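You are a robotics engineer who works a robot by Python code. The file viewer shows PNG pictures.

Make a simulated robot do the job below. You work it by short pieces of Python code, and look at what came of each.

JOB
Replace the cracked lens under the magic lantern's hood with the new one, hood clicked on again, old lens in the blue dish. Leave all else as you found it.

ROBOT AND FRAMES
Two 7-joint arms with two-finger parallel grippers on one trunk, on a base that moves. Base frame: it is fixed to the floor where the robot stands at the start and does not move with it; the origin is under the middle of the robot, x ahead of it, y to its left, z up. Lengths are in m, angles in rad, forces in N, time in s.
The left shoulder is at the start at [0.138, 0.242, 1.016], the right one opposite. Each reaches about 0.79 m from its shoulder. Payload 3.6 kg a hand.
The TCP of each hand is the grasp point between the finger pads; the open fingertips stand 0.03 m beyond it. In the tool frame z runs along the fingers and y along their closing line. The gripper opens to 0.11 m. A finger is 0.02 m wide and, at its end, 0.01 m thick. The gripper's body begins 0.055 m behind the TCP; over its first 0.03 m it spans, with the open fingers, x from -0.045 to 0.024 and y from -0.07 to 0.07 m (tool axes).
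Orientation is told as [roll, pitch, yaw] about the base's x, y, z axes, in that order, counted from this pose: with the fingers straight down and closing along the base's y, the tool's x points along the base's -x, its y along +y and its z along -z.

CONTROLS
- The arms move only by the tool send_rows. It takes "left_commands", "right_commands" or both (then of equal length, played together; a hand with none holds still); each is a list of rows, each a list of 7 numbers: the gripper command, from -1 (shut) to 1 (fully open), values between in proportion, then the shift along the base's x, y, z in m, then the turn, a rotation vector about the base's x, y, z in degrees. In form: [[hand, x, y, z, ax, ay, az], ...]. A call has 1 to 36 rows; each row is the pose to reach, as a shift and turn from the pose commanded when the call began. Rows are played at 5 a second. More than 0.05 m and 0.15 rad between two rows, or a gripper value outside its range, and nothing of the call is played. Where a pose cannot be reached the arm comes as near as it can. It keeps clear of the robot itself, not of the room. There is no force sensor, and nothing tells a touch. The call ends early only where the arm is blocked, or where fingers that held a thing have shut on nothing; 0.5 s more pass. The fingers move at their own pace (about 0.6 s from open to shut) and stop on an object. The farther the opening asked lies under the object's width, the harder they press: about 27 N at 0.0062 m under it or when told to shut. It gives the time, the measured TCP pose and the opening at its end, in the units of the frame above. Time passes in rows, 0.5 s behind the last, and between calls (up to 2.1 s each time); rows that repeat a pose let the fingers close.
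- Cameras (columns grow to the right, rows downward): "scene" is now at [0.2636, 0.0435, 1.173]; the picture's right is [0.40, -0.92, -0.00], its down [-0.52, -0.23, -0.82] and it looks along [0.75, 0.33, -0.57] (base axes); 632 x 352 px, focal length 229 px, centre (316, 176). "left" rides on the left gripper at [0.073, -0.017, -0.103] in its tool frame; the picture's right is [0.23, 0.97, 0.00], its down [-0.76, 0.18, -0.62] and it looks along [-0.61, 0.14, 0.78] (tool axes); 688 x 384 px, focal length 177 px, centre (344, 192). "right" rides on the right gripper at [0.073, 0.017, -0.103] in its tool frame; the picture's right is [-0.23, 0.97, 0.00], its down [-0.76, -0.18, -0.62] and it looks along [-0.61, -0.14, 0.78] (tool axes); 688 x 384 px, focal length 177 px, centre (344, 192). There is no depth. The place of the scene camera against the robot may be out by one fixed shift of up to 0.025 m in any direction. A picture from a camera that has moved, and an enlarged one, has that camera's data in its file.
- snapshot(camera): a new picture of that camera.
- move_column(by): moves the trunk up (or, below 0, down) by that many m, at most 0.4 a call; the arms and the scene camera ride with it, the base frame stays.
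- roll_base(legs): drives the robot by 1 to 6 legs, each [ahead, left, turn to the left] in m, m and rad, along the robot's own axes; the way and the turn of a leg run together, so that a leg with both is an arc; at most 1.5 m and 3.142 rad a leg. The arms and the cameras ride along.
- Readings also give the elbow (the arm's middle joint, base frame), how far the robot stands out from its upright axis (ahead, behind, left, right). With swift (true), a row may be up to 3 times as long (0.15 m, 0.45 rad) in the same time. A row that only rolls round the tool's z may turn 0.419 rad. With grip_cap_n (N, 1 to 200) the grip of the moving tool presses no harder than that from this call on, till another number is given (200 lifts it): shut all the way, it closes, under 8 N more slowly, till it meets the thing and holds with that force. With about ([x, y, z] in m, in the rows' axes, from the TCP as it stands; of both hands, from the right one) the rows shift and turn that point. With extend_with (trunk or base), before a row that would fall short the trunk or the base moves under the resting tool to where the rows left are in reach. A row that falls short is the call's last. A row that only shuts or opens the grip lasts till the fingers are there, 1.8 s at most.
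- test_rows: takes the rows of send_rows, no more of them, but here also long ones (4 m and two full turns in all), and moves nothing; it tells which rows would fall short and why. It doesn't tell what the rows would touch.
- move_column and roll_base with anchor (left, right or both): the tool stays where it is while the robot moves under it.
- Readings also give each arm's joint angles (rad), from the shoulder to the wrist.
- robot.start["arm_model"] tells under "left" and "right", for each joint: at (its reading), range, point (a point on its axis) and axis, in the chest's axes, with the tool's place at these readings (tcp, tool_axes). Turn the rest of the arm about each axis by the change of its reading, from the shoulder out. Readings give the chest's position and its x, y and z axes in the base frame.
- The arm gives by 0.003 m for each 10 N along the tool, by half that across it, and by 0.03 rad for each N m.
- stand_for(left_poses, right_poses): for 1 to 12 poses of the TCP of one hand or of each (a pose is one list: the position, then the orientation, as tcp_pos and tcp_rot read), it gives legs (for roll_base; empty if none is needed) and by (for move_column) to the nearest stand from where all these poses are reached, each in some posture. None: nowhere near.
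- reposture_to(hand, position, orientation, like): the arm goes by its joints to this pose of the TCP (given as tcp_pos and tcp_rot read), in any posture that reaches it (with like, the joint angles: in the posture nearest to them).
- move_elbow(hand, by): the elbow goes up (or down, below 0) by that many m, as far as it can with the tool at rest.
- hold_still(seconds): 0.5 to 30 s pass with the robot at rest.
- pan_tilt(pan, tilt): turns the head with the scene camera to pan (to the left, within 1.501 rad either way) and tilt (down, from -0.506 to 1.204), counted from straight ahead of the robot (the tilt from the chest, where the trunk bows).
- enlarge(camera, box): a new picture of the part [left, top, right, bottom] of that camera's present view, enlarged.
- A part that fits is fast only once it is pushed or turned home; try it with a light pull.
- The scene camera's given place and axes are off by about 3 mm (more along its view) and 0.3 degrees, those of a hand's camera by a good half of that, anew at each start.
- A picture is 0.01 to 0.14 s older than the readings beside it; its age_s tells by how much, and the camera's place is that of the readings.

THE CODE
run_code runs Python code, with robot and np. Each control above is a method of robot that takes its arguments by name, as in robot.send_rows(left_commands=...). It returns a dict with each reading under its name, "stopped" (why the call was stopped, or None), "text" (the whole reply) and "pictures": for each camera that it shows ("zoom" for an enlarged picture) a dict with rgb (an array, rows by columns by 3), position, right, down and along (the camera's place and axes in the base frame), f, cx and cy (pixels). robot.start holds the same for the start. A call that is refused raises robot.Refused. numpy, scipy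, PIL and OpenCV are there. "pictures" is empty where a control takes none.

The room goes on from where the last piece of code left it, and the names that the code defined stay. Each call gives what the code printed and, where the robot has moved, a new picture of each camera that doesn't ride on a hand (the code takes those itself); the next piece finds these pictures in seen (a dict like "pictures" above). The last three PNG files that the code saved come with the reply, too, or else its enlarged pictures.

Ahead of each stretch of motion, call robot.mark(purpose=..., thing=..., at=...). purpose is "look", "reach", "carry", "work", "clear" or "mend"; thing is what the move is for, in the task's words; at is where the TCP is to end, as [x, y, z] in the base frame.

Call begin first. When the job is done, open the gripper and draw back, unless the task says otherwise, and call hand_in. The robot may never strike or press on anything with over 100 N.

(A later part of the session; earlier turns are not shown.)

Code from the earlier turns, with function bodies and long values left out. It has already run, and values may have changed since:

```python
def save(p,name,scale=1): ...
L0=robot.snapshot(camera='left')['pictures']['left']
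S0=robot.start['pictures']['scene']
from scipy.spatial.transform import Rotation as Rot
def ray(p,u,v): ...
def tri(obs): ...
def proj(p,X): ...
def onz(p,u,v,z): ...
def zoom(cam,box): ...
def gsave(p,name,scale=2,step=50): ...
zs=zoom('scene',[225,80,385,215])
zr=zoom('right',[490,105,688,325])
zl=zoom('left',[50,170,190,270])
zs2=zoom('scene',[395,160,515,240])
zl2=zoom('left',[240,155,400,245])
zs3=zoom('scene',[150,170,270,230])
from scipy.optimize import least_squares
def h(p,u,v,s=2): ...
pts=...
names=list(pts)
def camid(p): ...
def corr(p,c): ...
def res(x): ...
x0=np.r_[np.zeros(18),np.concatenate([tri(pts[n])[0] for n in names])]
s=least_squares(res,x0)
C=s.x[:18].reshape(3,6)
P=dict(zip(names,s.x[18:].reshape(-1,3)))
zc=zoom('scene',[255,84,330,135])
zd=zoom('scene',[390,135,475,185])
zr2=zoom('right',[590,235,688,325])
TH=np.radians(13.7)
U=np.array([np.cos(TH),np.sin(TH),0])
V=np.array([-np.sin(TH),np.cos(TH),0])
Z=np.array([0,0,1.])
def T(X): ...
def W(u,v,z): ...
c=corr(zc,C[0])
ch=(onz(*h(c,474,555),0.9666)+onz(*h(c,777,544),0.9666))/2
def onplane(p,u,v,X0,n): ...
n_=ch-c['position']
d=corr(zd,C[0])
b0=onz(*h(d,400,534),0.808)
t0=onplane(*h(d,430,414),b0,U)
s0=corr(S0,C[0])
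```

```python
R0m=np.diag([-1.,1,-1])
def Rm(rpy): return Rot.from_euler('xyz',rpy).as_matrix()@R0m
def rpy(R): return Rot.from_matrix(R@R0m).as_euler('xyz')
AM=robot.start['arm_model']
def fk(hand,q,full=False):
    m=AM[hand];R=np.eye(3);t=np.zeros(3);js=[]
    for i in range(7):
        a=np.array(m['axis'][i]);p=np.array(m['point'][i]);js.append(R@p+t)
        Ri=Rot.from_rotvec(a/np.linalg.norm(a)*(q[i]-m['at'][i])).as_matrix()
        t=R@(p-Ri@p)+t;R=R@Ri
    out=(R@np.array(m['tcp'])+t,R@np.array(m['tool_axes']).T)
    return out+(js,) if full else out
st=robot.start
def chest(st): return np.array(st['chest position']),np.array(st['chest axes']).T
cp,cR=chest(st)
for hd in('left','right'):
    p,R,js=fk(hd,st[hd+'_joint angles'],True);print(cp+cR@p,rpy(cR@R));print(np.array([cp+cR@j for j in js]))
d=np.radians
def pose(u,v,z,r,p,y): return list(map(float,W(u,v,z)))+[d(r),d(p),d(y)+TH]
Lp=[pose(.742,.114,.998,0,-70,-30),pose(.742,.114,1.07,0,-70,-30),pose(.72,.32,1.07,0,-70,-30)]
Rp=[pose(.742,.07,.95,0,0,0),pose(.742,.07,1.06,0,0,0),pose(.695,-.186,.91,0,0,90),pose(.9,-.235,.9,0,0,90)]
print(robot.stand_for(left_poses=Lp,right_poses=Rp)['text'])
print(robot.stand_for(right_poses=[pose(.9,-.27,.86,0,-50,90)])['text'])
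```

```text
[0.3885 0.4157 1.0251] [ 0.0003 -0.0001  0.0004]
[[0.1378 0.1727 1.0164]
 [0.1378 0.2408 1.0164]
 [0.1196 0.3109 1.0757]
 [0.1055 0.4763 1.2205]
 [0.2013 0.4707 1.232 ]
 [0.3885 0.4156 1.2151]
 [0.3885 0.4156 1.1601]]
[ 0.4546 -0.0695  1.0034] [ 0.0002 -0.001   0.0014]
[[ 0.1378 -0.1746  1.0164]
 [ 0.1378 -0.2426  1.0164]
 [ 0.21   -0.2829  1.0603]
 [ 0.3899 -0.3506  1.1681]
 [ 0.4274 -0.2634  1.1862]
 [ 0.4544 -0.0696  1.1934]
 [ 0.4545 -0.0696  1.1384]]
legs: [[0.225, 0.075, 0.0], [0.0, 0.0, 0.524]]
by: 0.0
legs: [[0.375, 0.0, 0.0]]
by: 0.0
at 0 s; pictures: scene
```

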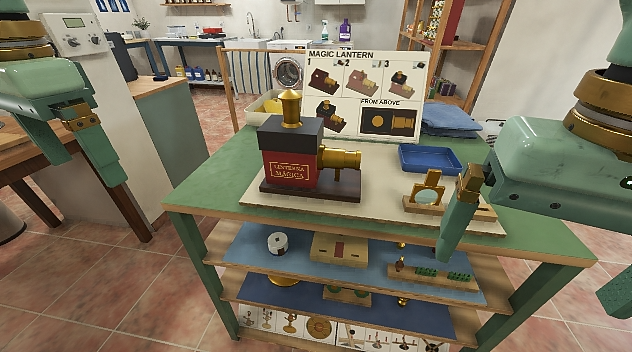

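```python
def ik(hand,p,R,q0,cp,cR):
    rg=np.array(AM[hand]['range']);pl=cR.T@(p-cp);Rl=cR.T@R
    lo,hi=rg[:,0]+.03,rg[:,1]-.03
    def f(q):
        a,b=fk(hand,q)
        return np.r_[(a-pl)*100,Rot.from_matrix(b@Rl.T).as_rotvec()*20,(q-q0)*0.05,0.3*np.maximum(0,lo+.3-q),0.3*np.maximum(0,q-hi+.3)]
    s=least_squares(f,np.clip(q0,lo+1e-3,hi-1e-3),bounds=(lo,hi),max_nfev=40)
    return s.x,np.linalg.norm(s.fun[:6])/100
from scipy.spatial.transform import Slerp
def chain(hand,poses,q,cp,cR,pr=True):
    q=np.array(q);rg=np.array(AM[hand]['range'])
    for ps in poses:
        p0,Ra=fk(hand,q);p0=cp+cR@p0;Ra=cR@Ra
        sl=Slerp([0,1],Rot.from_matrix([Ra,Rm(ps[3:])]));e=0
        for t in np.linspace(0,1,5)[1:]:
            q,ee=ik(hand,p0+(np.array(ps[:3])-p0)*t,sl(t).as_matrix(),q,cp,cR);e=max(e,ee)
        js=fk(hand,q,True)[2]
        if pr: print('  ',T(ps[:3]).round(2),'err %.4f'%e,q.round(2),'marg %.2f'%np.minimum(q-rg[:,0],rg[:,1]-q).min(),'elb',T(cp+cR@js[3]).round(2),'wr',T(cp+cR@js[5]).round(2))
    return q
def chest_at(u,v,yaw):
    Rz=Rot.from_euler('z',TH+d(yaw)).as_matrix();return W(u,v,0)+Rz@cp,Rz@cR
for stand in[(.26,0.0,0),(.26,0.05,0)]:
    c2=chest_at(*stand);print(stand)
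    for yw,pt in[(-30,-65),(-60,-65),(-90,-65)]:
        print(' left',yw,pt);chain('left',[pose(.742,.114,.998,0,pt,yw),pose(.742,.114,1.07,0,pt,yw),pose(.742,.33,1.07,0,pt,yw)],st['left_joint angles'],*c2)
    print(' right');chain('right',[pose(.742,.07,1.05,0,0,90),pose(.742,.07,.95,0,0,90),pose(.742,.07,1.05,0,0,90),pose(.895,-.26,.88,0,-40,90),pose(.695,-.186,1.0,0,0,90),pose(.695,-.186,.91,0,0,90),pose(.742,.07,1.05,0,0,0),pose(.742,.07,.95,0,0,0),pose(.86,-.235,.88,0,-40,0)],st['right_joint angles'],*c2)
```

```text
(0.26, 0.0, 0)
 left -30 -65
   [0.74 0.11 1.  ] err 0.0335 [-0.14  2.37  0.76  2.48  1.   -0.71  1.85] marg 0.03 elb [0.53 0.44 1.22] wr [0.63 0.2  1.1 ]
   [0.74 0.11 1.07] err 0.0078 [-0.01  2.29  0.9   2.48  1.33 -0.8   1.67] marg 0.03 elb [0.49 0.46 1.22] wr [0.6  0.2  1.16]
   [0.74 0.33 1.07] err 0.0042 [ 0.36  1.32  0.7   2.32  2.04 -1.37  0.6 ] marg 0.20 elb [0.42 0.55 0.96] wr [0.59 0.42 1.15]
 left -60 -65
   [0.74 0.11 1.  ] err 0.0000 [-0.25  2.08  0.72  2.42  1.58 -0.21  0.46] marg 0.09 elb [0.51 0.5  1.14] wr [0.66 0.26 1.08]
   [0.74 0.11 1.07] err 0.0000 [-0.22  2.05  0.96  2.33  2.12 -0.46  0.22] marg 0.18 elb [0.5  0.51 1.15] wr [0.66 0.26 1.15]
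   [0.74 0.33 1.07] err 0.0000 [ 0.07  1.49  0.79  1.99  2.73 -1.33 -0.24] marg 0.13 elb [0.42 0.55 1.01] wr [0.66 0.48 1.15]
 left -90 -65
   [0.74 0.11 1.  ] err 0.0000 [-0.96  2.03  1.46  2.09  2.8  -0.89 -0.72] marg 0.06 elb [0.56 0.51 1.06] wr [0.74 0.29 1.08]
   [0.74 0.11 1.07] err 0.0000 [-0.97  2.07  1.7   2.01  2.82 -1.06 -0.46] marg 0.04 elb [0.57 0.5  1.07] wr [0.74 0.29 1.15]
   [0.74 0.33 1.07] err 0.0709 [-1.12  1.68  1.94  1.9   2.83 -1.49 -0.44] marg 0.03 elb [0.46 0.55 1.03] wr [0.7  0.46 1.16]
 right
   [0.74 0.07 1.05] err 0.1262 [ 2.72  0.14 -1.77  1.92 -1.57  1.25 -2.97] marg 0.03 elb [ 0.62 -0.26  1.24] wr [0.63 0.02 1.18]
   [0.74 0.07 0.95] err 0.0953 [ 2.68  0.03 -1.96  1.95 -1.57  1.05 -2.97] marg 0.03 elb [ 0.63 -0.23  1.23] wr [0.65 0.03 1.1 ]
   [0.74 0.07 1.05] err 0.1262 [ 2.72  0.14 -1.77  1.92 -1.57  1.25 -2.97] marg 0.03 elb [ 0.62 -0.26  1.24] wr [0.63 0.02 1.18]
   [ 0.89 -0.26  0.88] err 0.1395 [ 2.51  0.91 -2.54  1.98 -2.12  0.15 -2.97] marg 0.03 elb [ 0.58 -0.48  1.11] wr [ 0.77 -0.31  0.96]
   [ 0.7  -0.19  1.  ] err 0.1355 [ 2.94  0.58 -2.14  2.48 -1.71  1.22 -2.97] marg 0.03 elb [ 0.55 -0.39  1.24] wr [ 0.6  -0.14  1.12]
   [ 0.7  -0.19  0.91] err 0.0904 [ 2.94  0.37 -2.54  2.48 -1.77  0.79 -2.97] marg 0.03 elb [ 0.57 -0.34  1.26] wr [ 0.63 -0.16  1.04]
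   [0.74 0.07 1.05] err 0.0000 [ 2.64 -0.05 -1.79  1.28 -1.42  1.91 -2.51] marg 0.33 elb [ 0.63 -0.2   1.22] wr [0.74 0.07 1.24]
   [0.74 0.07 0.95] err 0.0000 [ 2.47 -0.02 -1.82  1.49 -1.48  1.66 -2.26] marg 0.38 elb [ 0.67 -0.21  1.18] wr [0.74 0.07 1.14]
   [ 0.86 -0.24  0.88] err 0.0000 [ 2.48  0.87 -2.24  2.14 -2.44  1.18 -2.  ] marg 0.33 elb [ 0.59 -0.47  1.12] wr [ 0.74 -0.24  1.03]
(0.26, 0.05, 0)
 left -30 -65
   [0.74 0.11 1.  ] err 0.0220 [-0.44  2.48  1.12  2.48  1.11 -1.1   2.03] marg 0.03 elb [0.59 0.46 1.2 ] wr [0.61 0.19 1.09]
   [0.74 0.11 1.07] err 0.0005 [-0.63  2.36  1.57  2.47  1.43 -1.37  1.84] marg 0.04 elb [0.6  0.49 1.15] wr [0.59 0.2  1.15]
   [0.74 0.33 1.07] err 0.0097 [ 0.25  1.51  0.71  2.42  1.89 -1.14  0.75] marg 0.09 elb [0.42 0.6  1.01] wr [0.59 0.42 1.15]
 left -60 -65
   [0.74 0.11 1.  ] err 0.0000 [-0.58  2.17  1.1   2.42  1.16 -0.42  1.02] marg 0.09 elb [0.56 0.53 1.13] wr [0.66 0.26 1.08]
   [0.74 0.11 1.07] err 0.0000 [-0.35  2.2   1.11  2.33  1.74 -0.43  0.65] marg 0.19 elb [0.54 0.53 1.17] wr [0.66 0.26 1.15]
   [0.74 0.33 1.07] err 0.0000 [-0.43  1.57  1.24  2.11  2.64 -1.11 -0.21] marg 0.22 elb [0.42 0.6  1.03] wr [0.66 0.48 1.15]
 left -90 -65
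   [0.74 0.11 1.  ] err 0.0000 [-0.95  2.17  1.44  2.1   2.69 -0.73 -0.65] marg 0.17 elb [0.59 0.53 1.07] wr [0.74 0.29 1.08]
   [0.74 0.11 1.07] err 0.0000 [-0.94  2.2   1.67  2.02  2.71 -0.92 -0.4 ] marg 0.16 elb [0.6  0.53 1.08] wr [0.74 0.29 1.15]
   [0.74 0.33 1.07] err 0.0527 [-1.12  1.75  1.93  1.95  2.83 -1.41 -0.42] marg 0.03 elb [0.48 0.59 1.04] wr [0.71 0.47 1.16]
 right
   [0.74 0.07 1.05] err 0.1286 [ 2.78  0.25 -1.82  2.04 -1.57  1.22 -2.97] marg 0.03 elb [ 0.6  -0.24  1.25] wr [0.63 0.04 1.18]
   [0.74 0.07 0.95] err 0.0952 [ 2.75  0.13 -2.04  2.08 -1.57  0.99 -2.97] marg 0.03 elb [ 0.62 -0.21  1.24] wr [0.65 0.04 1.1 ]
   [0.74 0.07 1.05] err 0.1286 [ 2.78  0.25 -1.82  2.04 -1.57  1.22 -2.97] marg 0.03 elb [ 0.6  -0.24  1.25] wr [0.63 0.04 1.18]
   [ 0.89 -0.26  0.88] err 0.1572 [ 2.48  1.02 -2.54  1.94 -2.22  0.12 -2.97] marg 0.03 elb [ 0.56 -0.45  1.09] wr [ 0.76 -0.3   0.95]
   [ 0.7  -0.19  1.  ] err 0.1564 [ 2.94  0.61 -2.24  2.48 -1.79  1.27 -2.97] marg 0.03 elb [ 0.55 -0.35  1.24] wr [ 0.62 -0.1   1.1 ]
   [ 0.7  -0.19  0.91] err 0.1104 [ 2.94  0.41 -2.54  2.48 -1.81  0.93 -2.97] marg 0.03 elb [ 0.57 -0.3   1.25] wr [ 0.63 -0.11  1.04]
   [0.74 0.07 1.05] err 0.0000 [ 2.64  0.11 -1.78  1.45 -1.45  1.91 -2.49] marg 0.33 elb [ 0.63 -0.2   1.22] wr [0.74 0.07 1.24]
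   [0.74 0.07 0.95] err 0.0000 [ 2.47  0.14 -1.82  1.65 -1.53  1.67 -2.25] marg 0.50 elb [ 0.67 -0.21  1.18] wr [0.74 0.07 1.14]
   [ 0.86 -0.24  0.88] err 0.0000 [ 2.48  1.04 -2.22  2.13 -2.42  1.16 -2.18] marg 0.34 elb [ 0.56 -0.45  1.1 ] wr [ 0.74 -0.24  1.03]
at 0 s; pictures: none, as the robot has not moved
```

```python
for stand in[(.22,0.0,0),(.25,-0.01,0)]:
    c2=chest_at(*stand);print(stand)
    for yw,pt in[(-50,-65),(-70,-65)]:
        print(' left',yw,pt);chain('left',[pose(.742-.08*np.cos(d(yw)),.114-.08*np.sin(d(yw)),1.02,0,pt,yw),pose(.742,.114,.998,0,pt,yw),pose(.742,.114,1.07,0,pt,yw),pose(.742,.30,1.05,0,pt,yw)],st['left_joint angles'],*c2)
    print(' right');chain('right',[pose(.742,.07,1.05,0,0,-90),pose(.742,.07,.95,0,0,-90),pose(.742,.07,1.05,0,0,-90),pose(.895,-.26,.88,0,50,-90),pose(.695,-.186,1.0,0,0,-90),pose(.695,-.186,.91,0,0,-90),pose(.742,.07,1.05,0,0,0),pose(.742,.07,.95,0,0,0),pose(.895,-.26,.88,50,0,0)],st['right_joint angles'],*c2)
```

```text
(0.22, 0.0, 0)
 left -50 -65
   [0.69 0.18 1.02] err 0.0027 [ 0.16  1.88  0.44  2.48  1.78 -0.43  0.42] marg 0.03 elb [0.4  0.53 1.12] wr [0.58 0.31 1.1 ]
   [0.74 0.11 1.  ] err 0.0000 [-0.41  2.12  0.89  2.37  1.08 -0.39  1.11] marg 0.14 elb [0.5  0.49 1.14] wr [0.63 0.25 1.08]
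   [0.74 0.11 1.07] err 0.0000 [-0.14  2.19  0.83  2.28  1.69 -0.36  0.69] marg 0.23 elb [0.47 0.48 1.18] wr [0.63 0.25 1.15]
   [0.74 0.3  1.05] err 0.0000 [-0.19  1.59  0.91  2.09  2.42 -0.96 -0.15] marg 0.42 elb [0.39 0.55 1.03] wr [0.63 0.43 1.13]
 left -70 -65
   [0.71 0.19 1.02] err 0.0000 [-0.54  1.79  1.1   2.19  2.64 -0.77 -0.5 ] marg 0.22 elb [0.44 0.54 1.07] wr [0.66 0.35 1.1 ]
   [0.74 0.11 1.  ] err 0.0000 [-0.7   2.05  1.17  2.17  2.4  -0.48 -0.4 ] marg 0.34 elb [0.51 0.51 1.09] wr [0.68 0.28 1.08]
   [0.74 0.11 1.07] err 0.0000 [-0.59  2.08  1.26  2.09  2.53 -0.66 -0.27] marg 0.33 elb [0.5  0.5  1.12] wr [0.68 0.28 1.15]
   [0.74 0.3  1.05] err 0.0043 [-1.12  1.7   1.82  1.86  2.83 -1.28 -0.48] marg 0.03 elb [0.42 0.55 1.03] wr [0.68 0.46 1.13]
 right
   [0.74 0.07 1.05] err 0.0000 [ 2.47 -0.09 -1.64  1.09 -1.76  2.14 -1.1 ] marg 0.31 elb [ 0.62 -0.18  1.18] wr [0.74 0.07 1.24]
   [0.74 0.07 0.95] err 0.0000 [ 2.27 -0.03 -1.64  1.32 -1.83  1.94 -0.86] marg 0.37 elb [ 0.65 -0.2   1.12] wr [0.74 0.07 1.14]
   [0.74 0.07 1.05] err 0.0000 [ 2.47 -0.09 -1.63  1.09 -1.77  2.15 -1.11] marg 0.31 elb [ 0.62 -0.19  1.18] wr [0.74 0.07 1.24]
   [ 0.89 -0.26  0.88] err 0.0000 [ 1.77  0.74 -1.33  0.94 -1.43  1.77 -1.95] marg 0.90 elb [ 0.61 -0.43  0.99] wr [ 0.89 -0.41  1.  ]
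   [ 0.7  -0.19  1.  ] err 0.0000 [ 2.35  0.78 -1.53  1.96 -1.92  2.21 -1.12] marg 0.55 elb [ 0.58 -0.44  1.12] wr [ 0.69 -0.19  1.19]
   [ 0.7  -0.19  0.91] err 0.0000 [ 2.14  0.82 -1.56  2.09 -2.02  2.02 -0.97] marg 0.42 elb [ 0.58 -0.45  1.07] wr [ 0.69 -0.19  1.1 ]
   [0.74 0.07 1.05] err 0.0000 [ 2.47 -0.09 -1.62  1.09 -1.78  2.15 -2.68] marg 0.31 elb [ 0.62 -0.19  1.18] wr [0.74 0.07 1.24]
   [0.74 0.07 0.95] err 0.0000 [ 2.26 -0.03 -1.62  1.32 -1.85  1.95 -2.44] marg 0.37 elb [ 0.65 -0.2   1.12] wr [0.74 0.07 1.14]
   [ 0.89 -0.26  0.88] err 0.0546 [ 1.63  0.88 -1.13  1.36 -1.57  1.48 -2.97] marg 0.03 elb [ 0.57 -0.47  0.97] wr [ 0.84 -0.38  1.01]
(0.25, -0.01, 0)
 left -50 -65
   [0.69 0.18 1.02] err 0.0197 [ 0.99  1.13 -0.06  2.48  2.03 -1.36  0.62] marg 0.03 elb [0.49 0.51 0.93] wr [0.6  0.32 1.11]
   [0.74 0.11 1.  ] err 0.0020 [ 1.16  0.83 -0.41  2.48  1.62 -1.48  0.84] marg 0.04 elb [0.57 0.45 0.89] wr [0.63 0.25 1.08]
   [0.74 0.11 1.07] err 0.0000 [ 1.48  0.82 -0.46  2.38  1.83 -1.59  0.97] marg 0.13 elb [0.6  0.45 0.95] wr [0.63 0.25 1.15]
   [0.74 0.3  1.05] err 0.0000 [ 0.81  1.02  0.34  2.16  2.31 -1.72  0.38] marg 0.36 elb [0.48 0.5  0.89] wr [0.63 0.43 1.13]
 left -70 -65
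   [0.71 0.19 1.02] err 0.0000 [-0.18  1.71  0.78  2.28  2.66 -0.79 -0.49] marg 0.21 elb [0.44 0.54 1.06] wr [0.66 0.35 1.1 ]
   [0.74 0.11 1.  ] err 0.0000 [-0.51  1.99  0.98  2.28  2.45 -0.44 -0.45] marg 0.24 elb [0.51 0.51 1.1 ] wr [0.68 0.28 1.08]
   [0.74 0.11 1.07] err 0.0000 [-0.47  2.    1.17  2.19  2.54 -0.65 -0.25] marg 0.32 elb [0.51 0.5  1.12] wr [0.68 0.28 1.15]
   [0.74 0.3  1.05] err 0.0099 [-1.12  1.6   1.85  1.96  2.83 -1.28 -0.46] marg 0.03 elb [0.42 0.54 1.03] wr [0.68 0.45 1.13]
 right
   [0.74 0.07 1.05] err 0.0000 [ 2.49 -0.08 -1.59  1.2  -1.73  2.12 -0.98] marg 0.32 elb [ 0.65 -0.2   1.18] wr [0.74 0.07 1.24]
   [0.74 0.07 0.95] err 0.0000 [ 2.28 -0.04 -1.62  1.41 -1.81  1.92 -0.75] marg 0.36 elb [ 0.68 -0.21  1.13] wr [0.74 0.07 1.14]
   [0.74 0.07 1.05] err 0.0000 [ 2.49 -0.08 -1.59  1.2  -1.73  2.12 -0.98] marg 0.32 elb [ 0.65 -0.2   1.18] wr [0.74 0.07 1.24]
   [ 0.89 -0.26  0.88] err 0.0000 [ 1.73  0.85 -1.31  1.19 -1.39  1.65 -1.8 ] marg 1.15 elb [ 0.61 -0.47  0.98] wr [ 0.89 -0.41  1.  ]
   [ 0.7  -0.19  1.  ] err 0.0000 [ 2.35  0.78 -1.49  2.06 -1.87  2.2  -1.01] marg 0.45 elb [ 0.6  -0.45  1.12] wr [ 0.69 -0.19  1.19]
   [ 0.7  -0.19  0.91] err 0.0000 [ 2.15  0.83 -1.54  2.2  -1.99  2.01 -0.86] marg 0.31 elb [ 0.61 -0.46  1.07] wr [ 0.69 -0.19  1.1 ]
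   [0.74 0.07 1.05] err 0.0000 [ 2.48 -0.08 -1.58  1.2  -1.76  2.13 -2.56] marg 0.32 elb [ 0.65 -0.2   1.18] wr [0.74 0.07 1.24]
   [0.74 0.07 0.95] err 0.0000 [ 2.27 -0.04 -1.6   1.41 -1.84  1.94 -2.32] marg 0.37 elb [ 0.68 -0.21  1.12] wr [0.74 0.07 1.14]
   [ 0.89 -0.26  0.88] err 0.0420 [ 1.58  0.92 -1.08  1.46 -1.57  1.5  -2.97] marg 0.03 elb [ 0.59 -0.49  0.96] wr [ 0.86 -0.38  1.01]
at 0 s; pictures: none, as the robot has not moved
```

```python
print('side table leg',T(onz(s0,147,238,0)),T(onz(L0,935/2,327/2,0)))
print('side table corner',T(onz(L0,1095/2,522/2,0.75)))
print('table leg FL',T(onz(s0,237,339,0)),T(onz(L0,720/2,202/2,0)),'FR',T(onz(L0,420/2,205/2,0)))
```

```text
side table leg [1.058  1.2131 0.    ] [1.0447 1.2019 0.    ]
side table corner [1.061  1.1157 0.75  ]
table leg FL [0.6333 0.395  0.    ] [0.6276 0.4048 0.    ] FR [ 0.6274 -0.4661  0.    ]
at 0 s; pictures: none, as the robot has not moved
```

```python
robot.mark(purpose='reach',thing='magic lantern',at=list(map(float,W(0.608,0.4165,1.025))))
st=robot.roll_base(legs=[[0.22,0.025,0.24]]);print(st['text'])
st=robot.pan_tilt(pan=0.05,tilt=0.75);print(st['text'])
```

```text
clock: 3.5
left_tcp_pos: [0.4955, 0.5478, 1.0246]
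left_tcp_rot: [-0.001, 0.001, 0.24]
left_gripper_width: 0.1099
left_joint angles: [0.634, 2.295, -0.096, 2.039, 2.861, -1.789, 0.845]
left_elbow: [0.2095, 0.538, 1.2236]
right_tcp_pos: [0.6751, 0.0912, 1.0024]
right_tcp_rot: [0.001, 0.002, 0.24]
right_gripper_width: 0.1101
right_joint angles: [2.454, 0.445, -1.613, 1.878, -1.686, 1.963, -2.353]
right_elbow: [0.6761, -0.195, 1.1656]
trunk travel left (down, up): [-0.136, 0.627]
robot x, y, heading: [0.2161, 0.0501, 0.236]
stands out: [0.514, 0.306, 0.552, 0.406]
chest position: [0.3324, 0.0788, 1.0215]
chest axes: [[0.9168, 0.2233, -0.3311], [-0.2366, 0.9716, 0.0001], [0.3218, 0.0783, 0.9436]]
head pan, tilt: [0.41, 0.607]
clock: 4.8
left_tcp_pos: [0.4955, 0.5479, 1.0245]
left_tcp_rot: [-0.001, 0.001, 0.24]
left_gripper_width: 0.1099
left_joint angles: [0.634, 2.295, -0.096, 2.039, 2.861, -1.789, 0.845]
left_elbow: [0.2085, 0.5387, 1.2209]
right_tcp_pos: [0.675, 0.0912, 1.0024]
right_tcp_rot: [0.001, 0.002, 0.24]
right_gripper_width: 0.1101
right_joint angles: [2.454, 0.445, -1.613, 1.878, -1.686, 1.963, -2.353]
right_elbow: [0.6761, -0.195, 1.1656]
trunk travel left (down, up): [-0.136, 0.627]
robot x, y, heading: [0.216, 0.0501, 0.236]
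stands out: [0.515, 0.307, 0.552, 0.406]
chest position: [0.3323, 0.079, 1.0215]
chest axes: [[0.9168, 0.2231, -0.3313], [-0.2365, 0.9716, -0.0001], [0.3218, 0.0785, 0.9435]]
head pan, tilt: [0.051, 0.75]
at 5 s; pictures: scene
```

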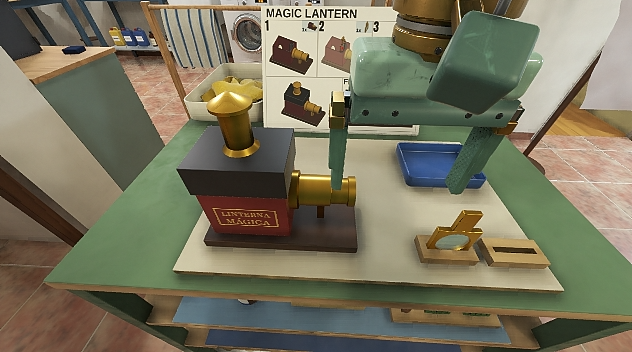

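```python
S1=seen['scene'];print({k:v for k,v in S1.items() if k!='rgb'})
y1=zoom('scene',[160,85,370,285]); gsave(y1,'a.png')
y2=zoom('scene',[405,195,575,300]); gsave(y2,'b.png')
R1=robot.snapshot(camera='right')['pictures']['right']; gsave(R1,'c.png')
```

```text
{'position': array([0.4717, 0.1183, 1.1579]), 'right': array([ 0.2847, -0.9586,  0.0001]), 'down': array([-0.6548, -0.1945, -0.7304]), 'along': array([ 0.7002,  0.2079, -0.6831]), 'f': 229.0, 'cx': 316.0, 'cy': 176.0, 'age_s': 0.125}
at 5 s; pictures: a.png, b.png, c.png
```

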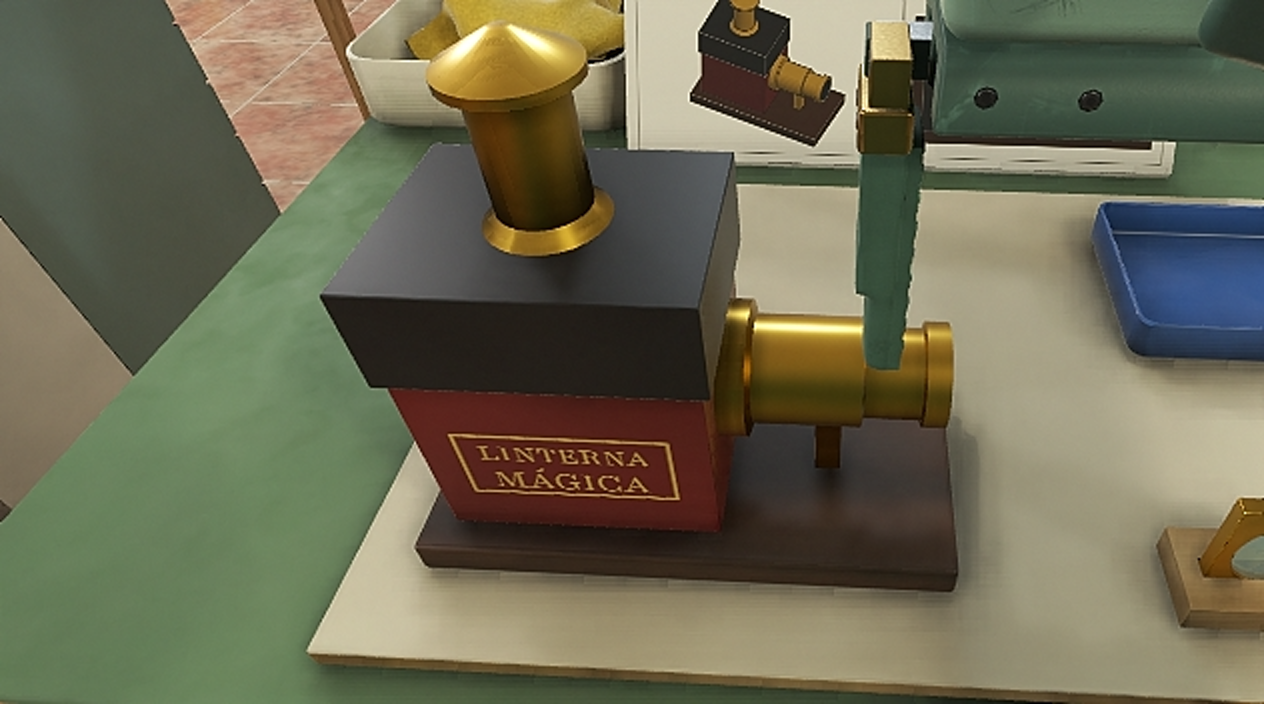

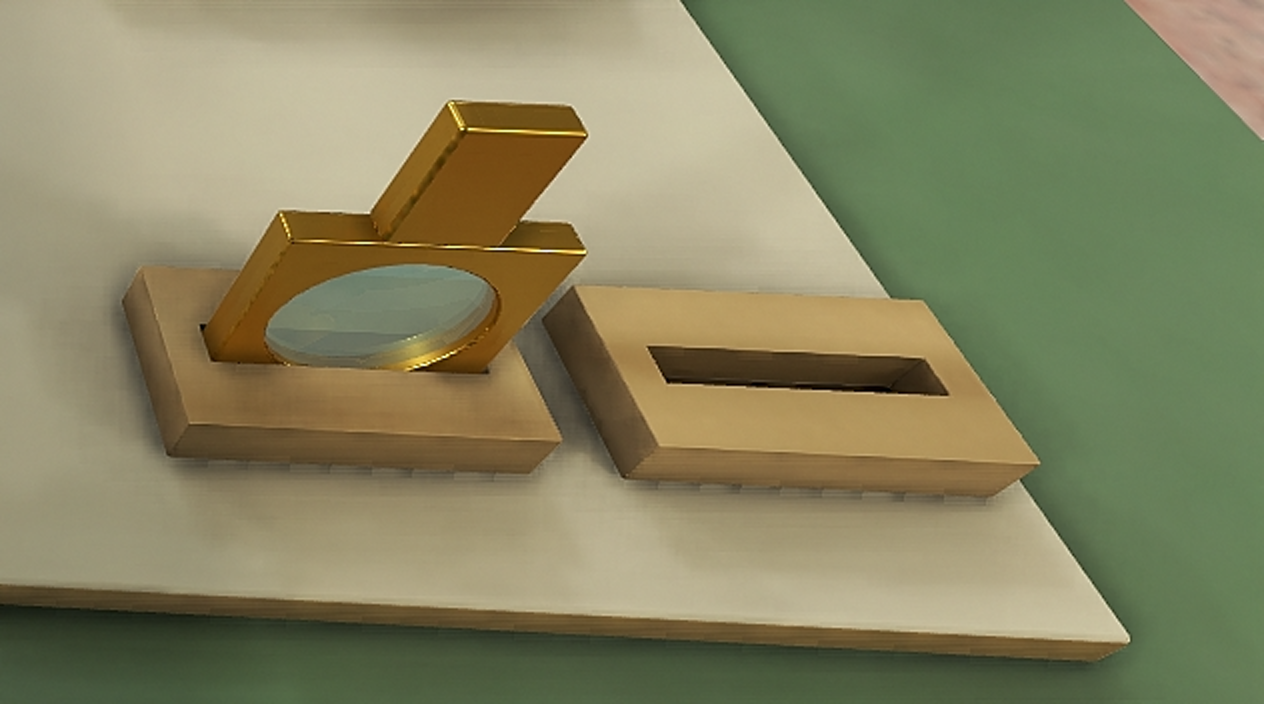

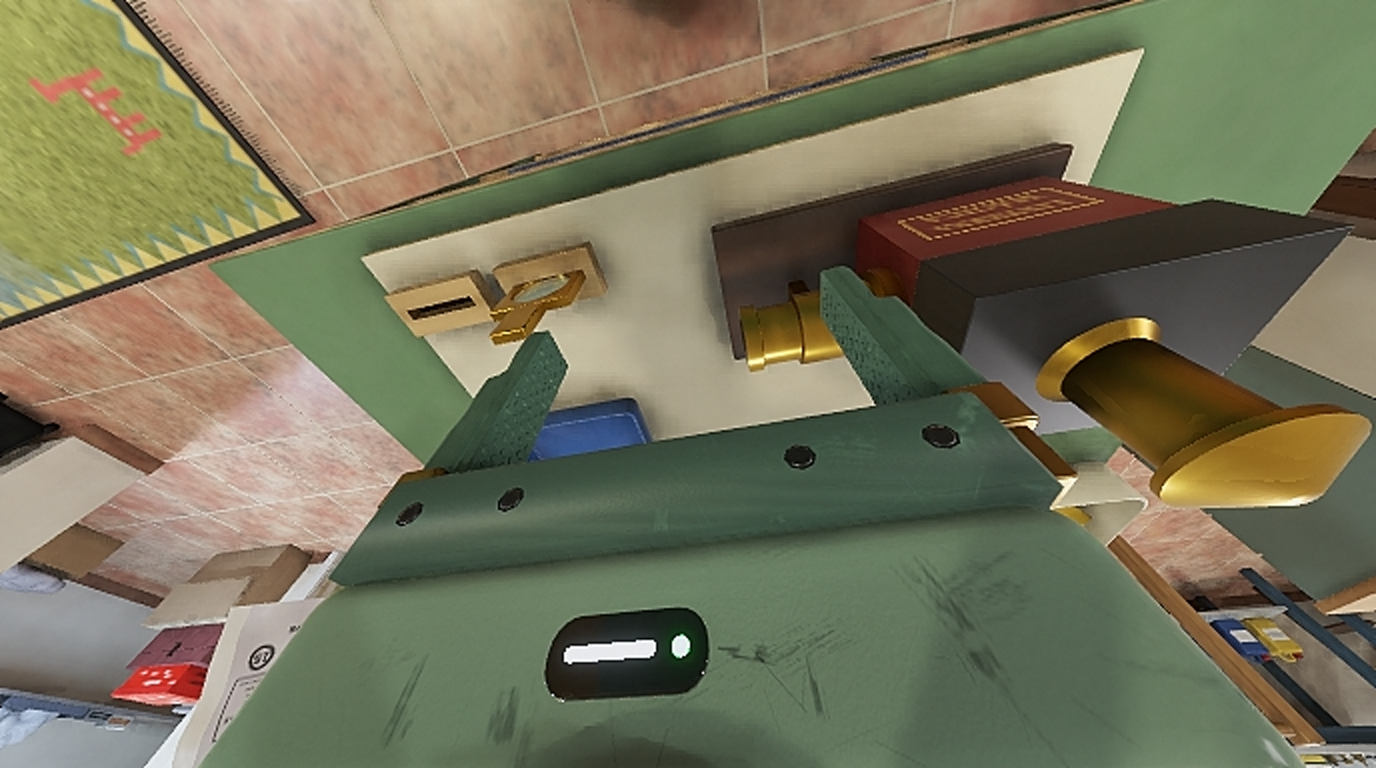

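```python
y3=zoom('right',[345,10,688,260]); gsave(y3,'a.png')
y4=zoom('right',[172,105,312,185]); gsave(y4,'b.png')
L1=robot.snapshot(camera='left')['pictures']['left']
y5=zoom('left',[0,50,260,230]); gsave(y5,'c.png')
```

```text
at 5 s; pictures: a.png, b.png, c.png
```

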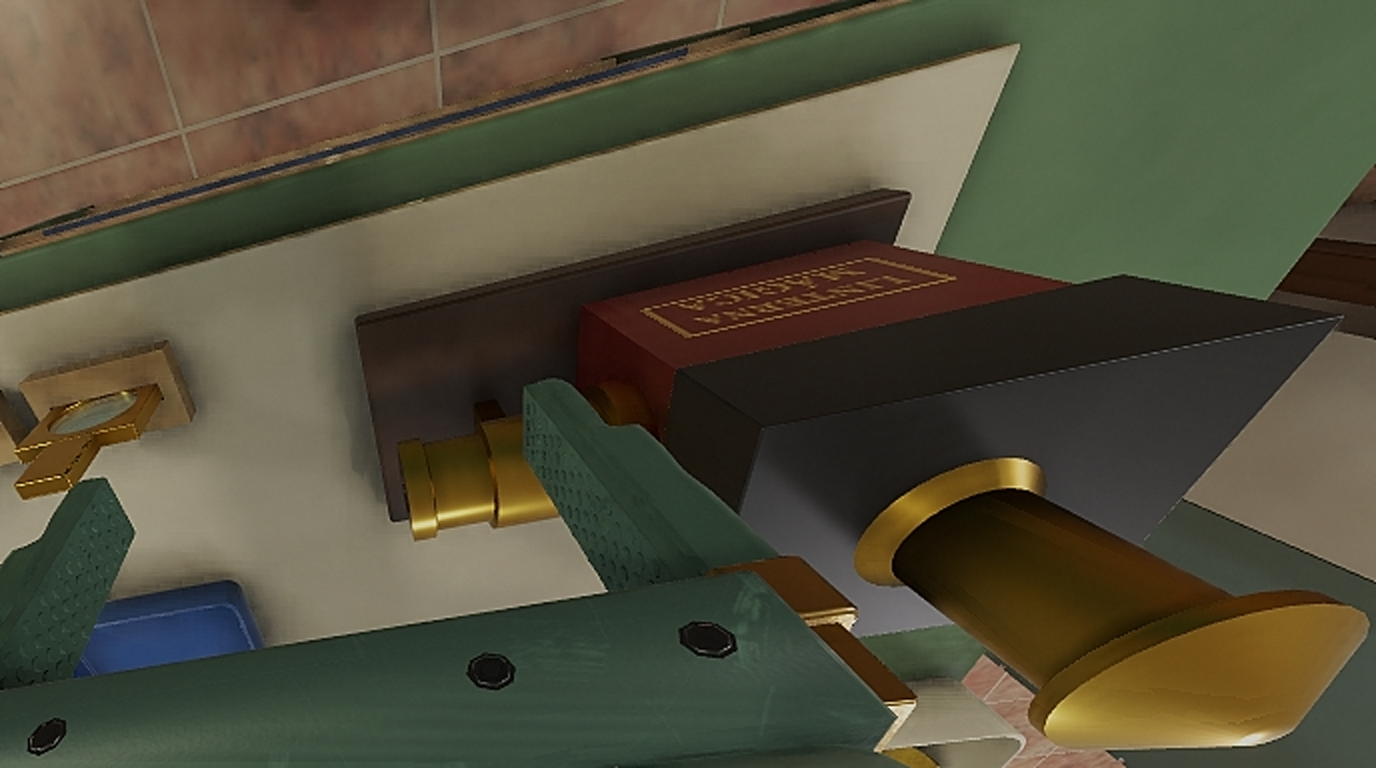

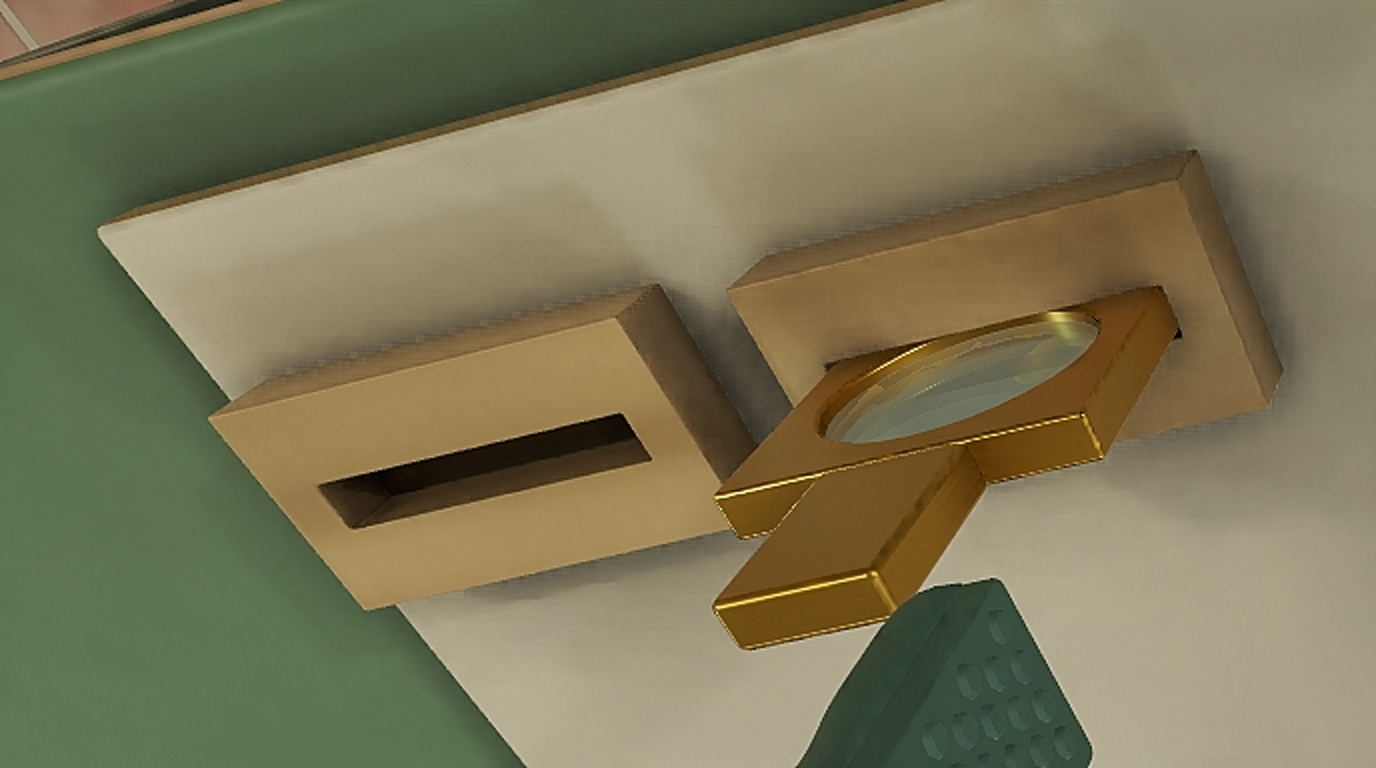

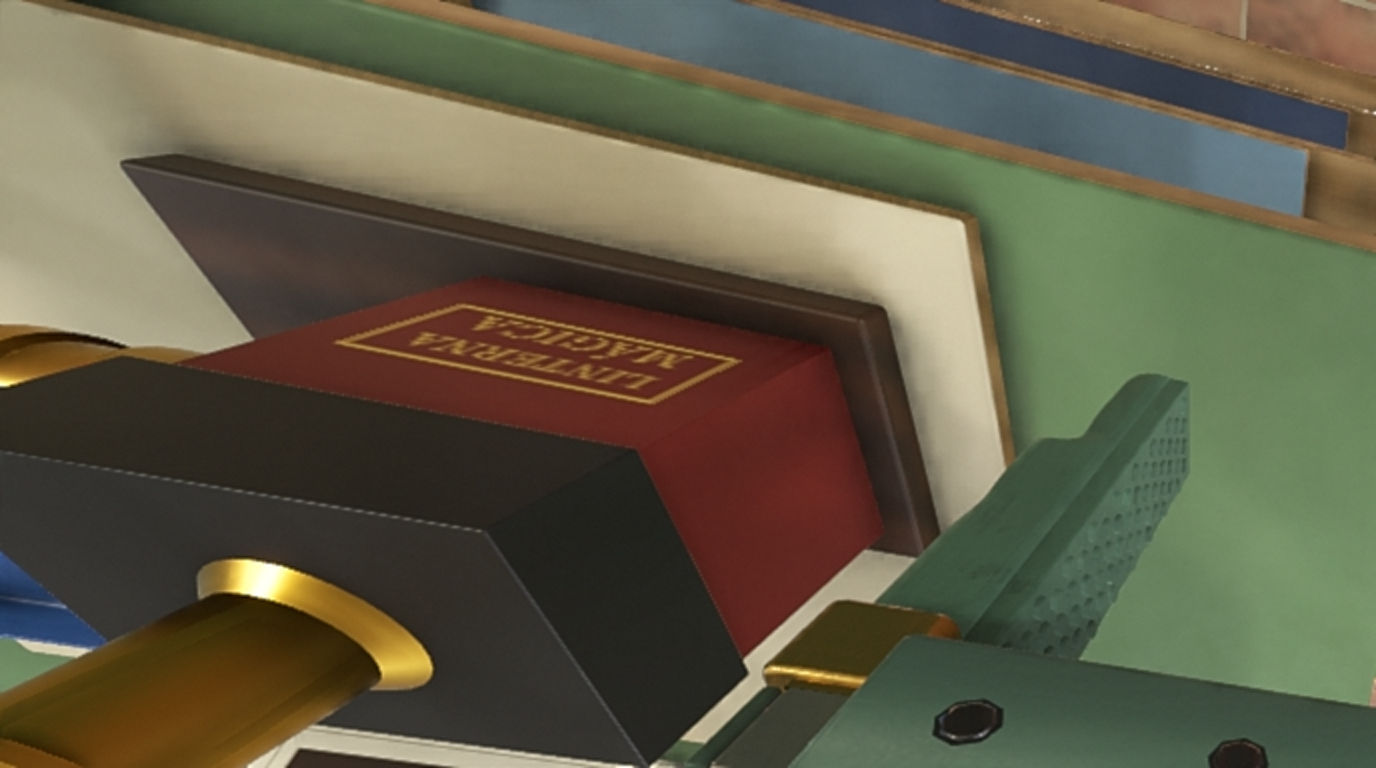

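```python
def add(n,*o): pts.setdefault(n,[]).extend(o)
add('matFL',h(y1,308,652),h(y3,1020,44),h(y5,965,221))
add('matFR',h(y2,1131,641),h(y4,97,230))
add('hoodFRtop',h(y1,699,308),h(y3,763,428),h(zr2,448,138))
add('hoodBRtop',h(y1,734,152),h(zc,1063,467),h(zr2,307,391))
add('hoodFLtop',h(y1,320,296),h(y3,1343,317),h(y5,485,531),h(zc,133,645))
add('hoodBLtop',h(y1,436,143),h(y5,645,767),h(zc,345,421))
add('hoodFRbot',h(y1,708,401),h(y3,677,369),h(y5,123,356))
add('hoodFLbot',h(y1,370,386),h(y3,1123,275),h(y5,636,449))
add('lab1',h(y1,449,434),h(y3,955,279),h(y5,654,402))
add('lab2',h(y1,669,441),h(y3,684,336),h(y5,338,343))
add('lab3',h(y1,679,500),h(y3,643,311),h(y5,465,306))
add('lab4',h(y1,476,491),h(y3,876,259),h(y5,738,361))
add('baseFRtop',h(y1,958,574),h(y3,357,324),h(y5,121,163))
add('blk1FLtop',h(y2,188,424),h(y4,1179,181))
add('blk1FLbot',h(y2,169,456),h(y4,1196,151))
add('blk1BLtop',h(y2,141,266),h(y4,1269,407))
add('blk1FRtop',h(y2,561,441),h(y4,727,290))
add('blk2FRtop',h(y2,1040,463),h(y4,208,418))
add('blk2BRtop',h(y2,922,300),h(y4,366,611))
add('blk2FLtop',h(y2,657,446),h(y4,616,317))
add('lensFL',h(y2,290,240),h(y4,1085,414))
add('lensFR',h(y2,587,253),h(y4,714,497))
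add('lensBL',h(y2,279,210),h(y4,1103,459))
add('tabFL_',h(y2,463,127),h(y4,875,572))
add('tabFR_',h(y2,588,133),h(y4,712,607))
add('tabBL_',h(y2,449,100),h(y4,896,618))
add('tabBR_',h(y2,572,104),h(y4,744,651))
add('bodyFLbot',h(y1,457,519),h(y3,864,240),h(y5,831,346))
views={}
def key(p): return tuple(np.round(np.r_[p['position'],p['along']],4))
def reg(cam,stand,*ps):
    g=len(set(v[2] for v in views.values()))
    for p in ps: views[id(p)]=(cam,stand,g)
reg(0,0,zs,zs2,zs3,zc,zd);reg(1,0,zl,zl2);reg(2,0,zr,zr2);reg(0,1,y1,y2);reg(2,1,y3,y4);reg(1,1,y5)
def mount(p,c):
    q=dict(p);M=np.array([p['right'],p['down'],p['along']]).T
    q['position']=p['position']+M@c[:3];M2=M@Rot.from_rotvec(c[3:]).as_matrix()
    q['right'],q['down'],q['along']=M2.T
    return q
def BA():
    global names,P,CM,CG,SS
    names=[n for n in pts if len(pts[n])>1];ng=len(set(v[2] for v in views.values()))
    pics={id(o[0]):o[0] for n in names for o in pts[n]}
    def un(x): return x[:18].reshape(3,6),x[18:21],x[21:21+6*ng].reshape(ng,6),x[21+6*ng:].reshape(-1,3)
    def res(x):
        cm,ss,cg,PP=un(x);cs={};r=[]
        for i,p in pics.items():
            cam,stn,g=views[i];q=corr(mount(p,cm[cam]),cg[g])
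            if cam==0: q['position']=q['position']+Rot.from_euler('z',0.238*stn).apply(ss)
            cs[i]=q
        for n,X in zip(names,PP):
            for p,u,v in pts[n]: r+=list((proj(cs[id(p)],X)-[u,v])/np.hypot(0.5,p['f']*0.0008))
        r+=list(ss/0.015)+list(cm[0,:3]/0.003)+list(cm[0,3:]/0.005)
        for i in(1,2): r+=list(cm[i,:3]/0.0018)+list(cm[i,3:]/0.003)
        for g in range(ng):
            cam=[v[0] for v in views.values() if v[2]==g][0]
            r+=list(cg[g,:3]/(0.001 if cam==0 else 0.0005))+list(cg[g,3:]/0.0015)
        return np.array(r)
    x0=np.r_[np.zeros(21+6*ng),np.concatenate([P[n] if n in P else tri(pts[n])[0] for n in names])]
    s=least_squares(res,x0,loss='soft_l1',x_scale=0.001)
    CM,SS,CG,PP=un(s.x);P=dict(zip(names,PP));print('cost',s.cost,len(s.fun));print(CM,SS);print(CG)
BA()
for n in names: print(n,T(P[n]))
def cS(p):
    q=corr(mount(p,CM[0]),CG[3]);q['position']=q['position']+Rot.from_euler('z',0.238).apply(SS);return q
def cL(p): return mount(p,CM[1])
def cR_(p): return mount(p,CM[2])
```

```text
cost 46.30257333055526 295
[[ 0.0002 -0.0014  0.0037  0.0011 -0.0011  0.0003]
 [-0.     -0.001  -0.0029 -0.0023 -0.0036  0.001 ]
 [ 0.0006  0.0006  0.0014 -0.0017  0.0038  0.0017]] [ 0.0121  0.0019 -0.012 ]
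[[-0.0001  0.0011 -0.0001  0.0005  0.0002  0.0002]
 [-0.0001  0.0003  0.0001 -0.     -0.0006  0.0008]
 [ 0.0001 -0.0005  0.0007  0.     -0.0004 -0.0007]
 [ 0.0003 -0.0009  0.     -0.0004 -0.0002 -0.0001]
 [-0.0001  0.0005 -0.001   0.0006  0.      0.0008]
 [ 0.     -0.0003 -0.0001 -0.0002  0.     -0.0023]]
matFL [0.6439 0.2233 0.8114]
matFR [ 0.6429 -0.3335  0.8117]
tabFL [0.6219 0.4136 0.8001]
baseFLbot [0.6833 0.1878 0.8152]
baseFLtop [0.6854 0.1881 0.8288]
hoodFRtop [0.6943 0.0503 0.9684]
hoodBRtop [0.7895 0.0506 0.9687]
hoodFRbot [0.6942 0.0509 0.9236]
hoodFLbot [0.6948 0.1768 0.9235]
bodyFLbot [0.6981 0.1737 0.8311]
lab1 [0.6975 0.1579 0.8934]
lab2 [0.6974 0.0693 0.8931]
lab3 [0.6975 0.0702 0.8558]
lab4 [0.6973 0.1579 0.8564]
blk1FLtop [ 0.6729 -0.1454  0.8278]
blk1FLbot [ 0.673  -0.146   0.8126]
blk1BLtop [ 0.7118 -0.1455  0.8285]
blk2FRtop [ 0.6726 -0.3244  0.828 ]
blk2BRtop [ 0.712  -0.3248  0.8281]
lensFL [ 0.6891 -0.1557  0.8747]
lensFR [ 0.6889 -0.215   0.8746]
tabFL_ [ 0.6896 -0.1744  0.912 ]
tabFR_ [ 0.6893 -0.1971  0.9124]
hoodFLtop [0.6949 0.1768 0.9683]
hoodBLtop [0.7903 0.1759 0.9688]
baseFRtop [ 0.6833 -0.0496  0.8292]
blk1FRtop [ 0.6726 -0.2247  0.828 ]
blk2FLtop [ 0.6725 -0.2451  0.828 ]
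lensBL [ 0.6963 -0.1562  0.8746]
tabBL_ [ 0.696  -0.1745  0.9126]
tabBR_ [ 0.6961 -0.1968  0.9126]
at 5 s; pictures: none, as the robot has not moved
```

```python
from scipy.ndimage import gaussian_filter1d
def RT(r,p,y): return Rm([np.radians(r),np.radians(p),np.radians(y)+TH])
def G(w): return float(np.clip(w/0.055-1,-1,1))
cmd={hd:[np.array(st[hd+'_tcp_pos']),Rm(st[hd+'_tcp_rot']),1.0] for hd in('left','right')}
def plan(hd,wps,v=0.035,w=0.125,n=None,smooth=0.0,ease=True):
    # wps: (pos,R,grip)
    ks=[cmd[hd]]+[list(k) for k in wps]
    seg=[max(np.linalg.norm(b[0]-a[0])/(b[3] if len(b)>3 else v),Rot.from_matrix(b[1]@a[1].T).magnitude()/w,1e-3) for a,b in zip(ks,ks[1:])]
    s=np.r_[0,np.cumsum(seg)];N=n or int(np.ceil(s[-1]+(1.0 if ease else 0)))
    wt=np.ones(N)
    if ease and N>3: wt[0]=wt[-1]=0.5
    ts=np.minimum(np.cumsum(wt)/wt.sum()*s[-1],s[-1])
    Pk=np.array([k[0] for k in ks]);sl=Slerp(s,Rot.from_matrix([k[1] for k in ks]))
    def pos(t):
        a=min(smooth,t,s[-1]-t);tt=np.linspace(t-a,t+a,11)
        return np.array([np.interp(tt,s,Pk[:,i]).mean() for i in range(3)])
    return [[float(np.interp(t,s,[k[2] for k in ks]))]+list(map(float,pos(t)-ks[0][0]))+list(map(float,np.degrees(Rot.from_matrix(sl(t).as_matrix()@ks[0][1].T).as_rotvec()))) for t in ts]
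def show(st):
    print('t',st['clock'],'stopped',st['stopped'])
    for hd in('left','right'):
        print(hd,T(st[hd+'_tcp_pos']),'cmd',T(cmd[hd][0]),'rot',(np.degrees(st[hd+'_tcp_rot'])-[0,0,13.7]).round(2),'w',st[hd+'_gripper_width'],'q',st[hd+'_joint angles'])
    print('chest',st['chest position'])
def send(left=None,right=None,**kw):
    global st
    a={}
    if left and right:
        m=max(len(left),len(right));left=left+[left[-1]]*(m-len(left));right=right+[right[-1]]*(m-len(right))
    if left:a['left_commands']=left
    if right:a['right_commands']=right
    st=robot.send_rows(**a,**kw)
    for hd,rows in(('left',left),('right',right)):
        if rows:
            r=rows[-1];cmd[hd]=[cmd[hd][0]+r[1:4],Rot.from_rotvec(np.radians(r[4:])).as_matrix()@cmd[hd][1],r[0]]
    show(st)
    if st['stopped']: print(st['text'])
    return st
def mark(p,t,x): robot.mark(purpose=p,thing=t,at=[float(a) for a in x])
RH=RT(0,-68,-60);PH=W(.7423,.1136,.998)
rows=plan('left',[(PH-0.09*RH[:,2],RH,G(.075)),(PH,RH,G(.075),0.02)],smooth=1.5)
print(len(rows));print(robot.test_rows(left_commands=rows)['text'])
```

```text
18
every row is in reach
at 5 s; pictures: scene
```

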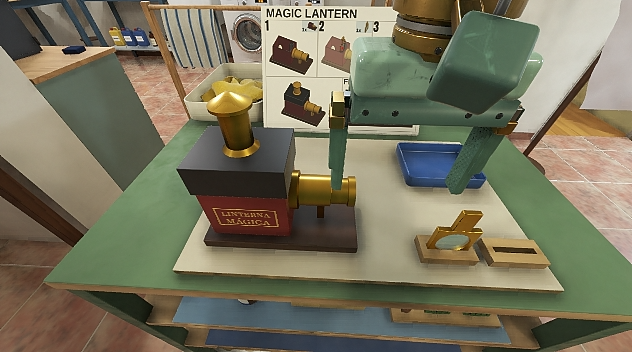

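```python
hood_ref=zoom('scene',[165,130,315,255]); hood_refR=zoom('right',[420,60,688,260])
mark('reach',"magic lantern's hood",PH)
send(left=rows)
L2=robot.snapshot(camera='left')['pictures']['left']; gsave(L2,'a.png')
R2=robot.snapshot(camera='right')['pictures']['right']; gsave(R2,'b.png')
q=zoom('scene',[100,40,370,220]); gsave(q,'c.png')
```

```text
t 8.9 stopped None
left [0.7413 0.1133 0.9969] cmd [0.7423 0.1136 0.998 ] rot [  0.69 -68.18 -60.51] w 0.0749 q [-0.269, 2.175, 0.646, 2.304, 2.314, -0.03, -0.396]
right [ 0.6773 -0.0711  1.0024] cmd [ 0.6774 -0.0713  1.0024] rot [0.06 0.11 0.05] w 0.1101 q [2.456, 0.445, -1.613, 1.878, -1.684, 1.965, -2.353]
chest [0.332, 0.0787, 1.0214]
at 9 s; pictures: scene, a.png, b.png, c.png
```

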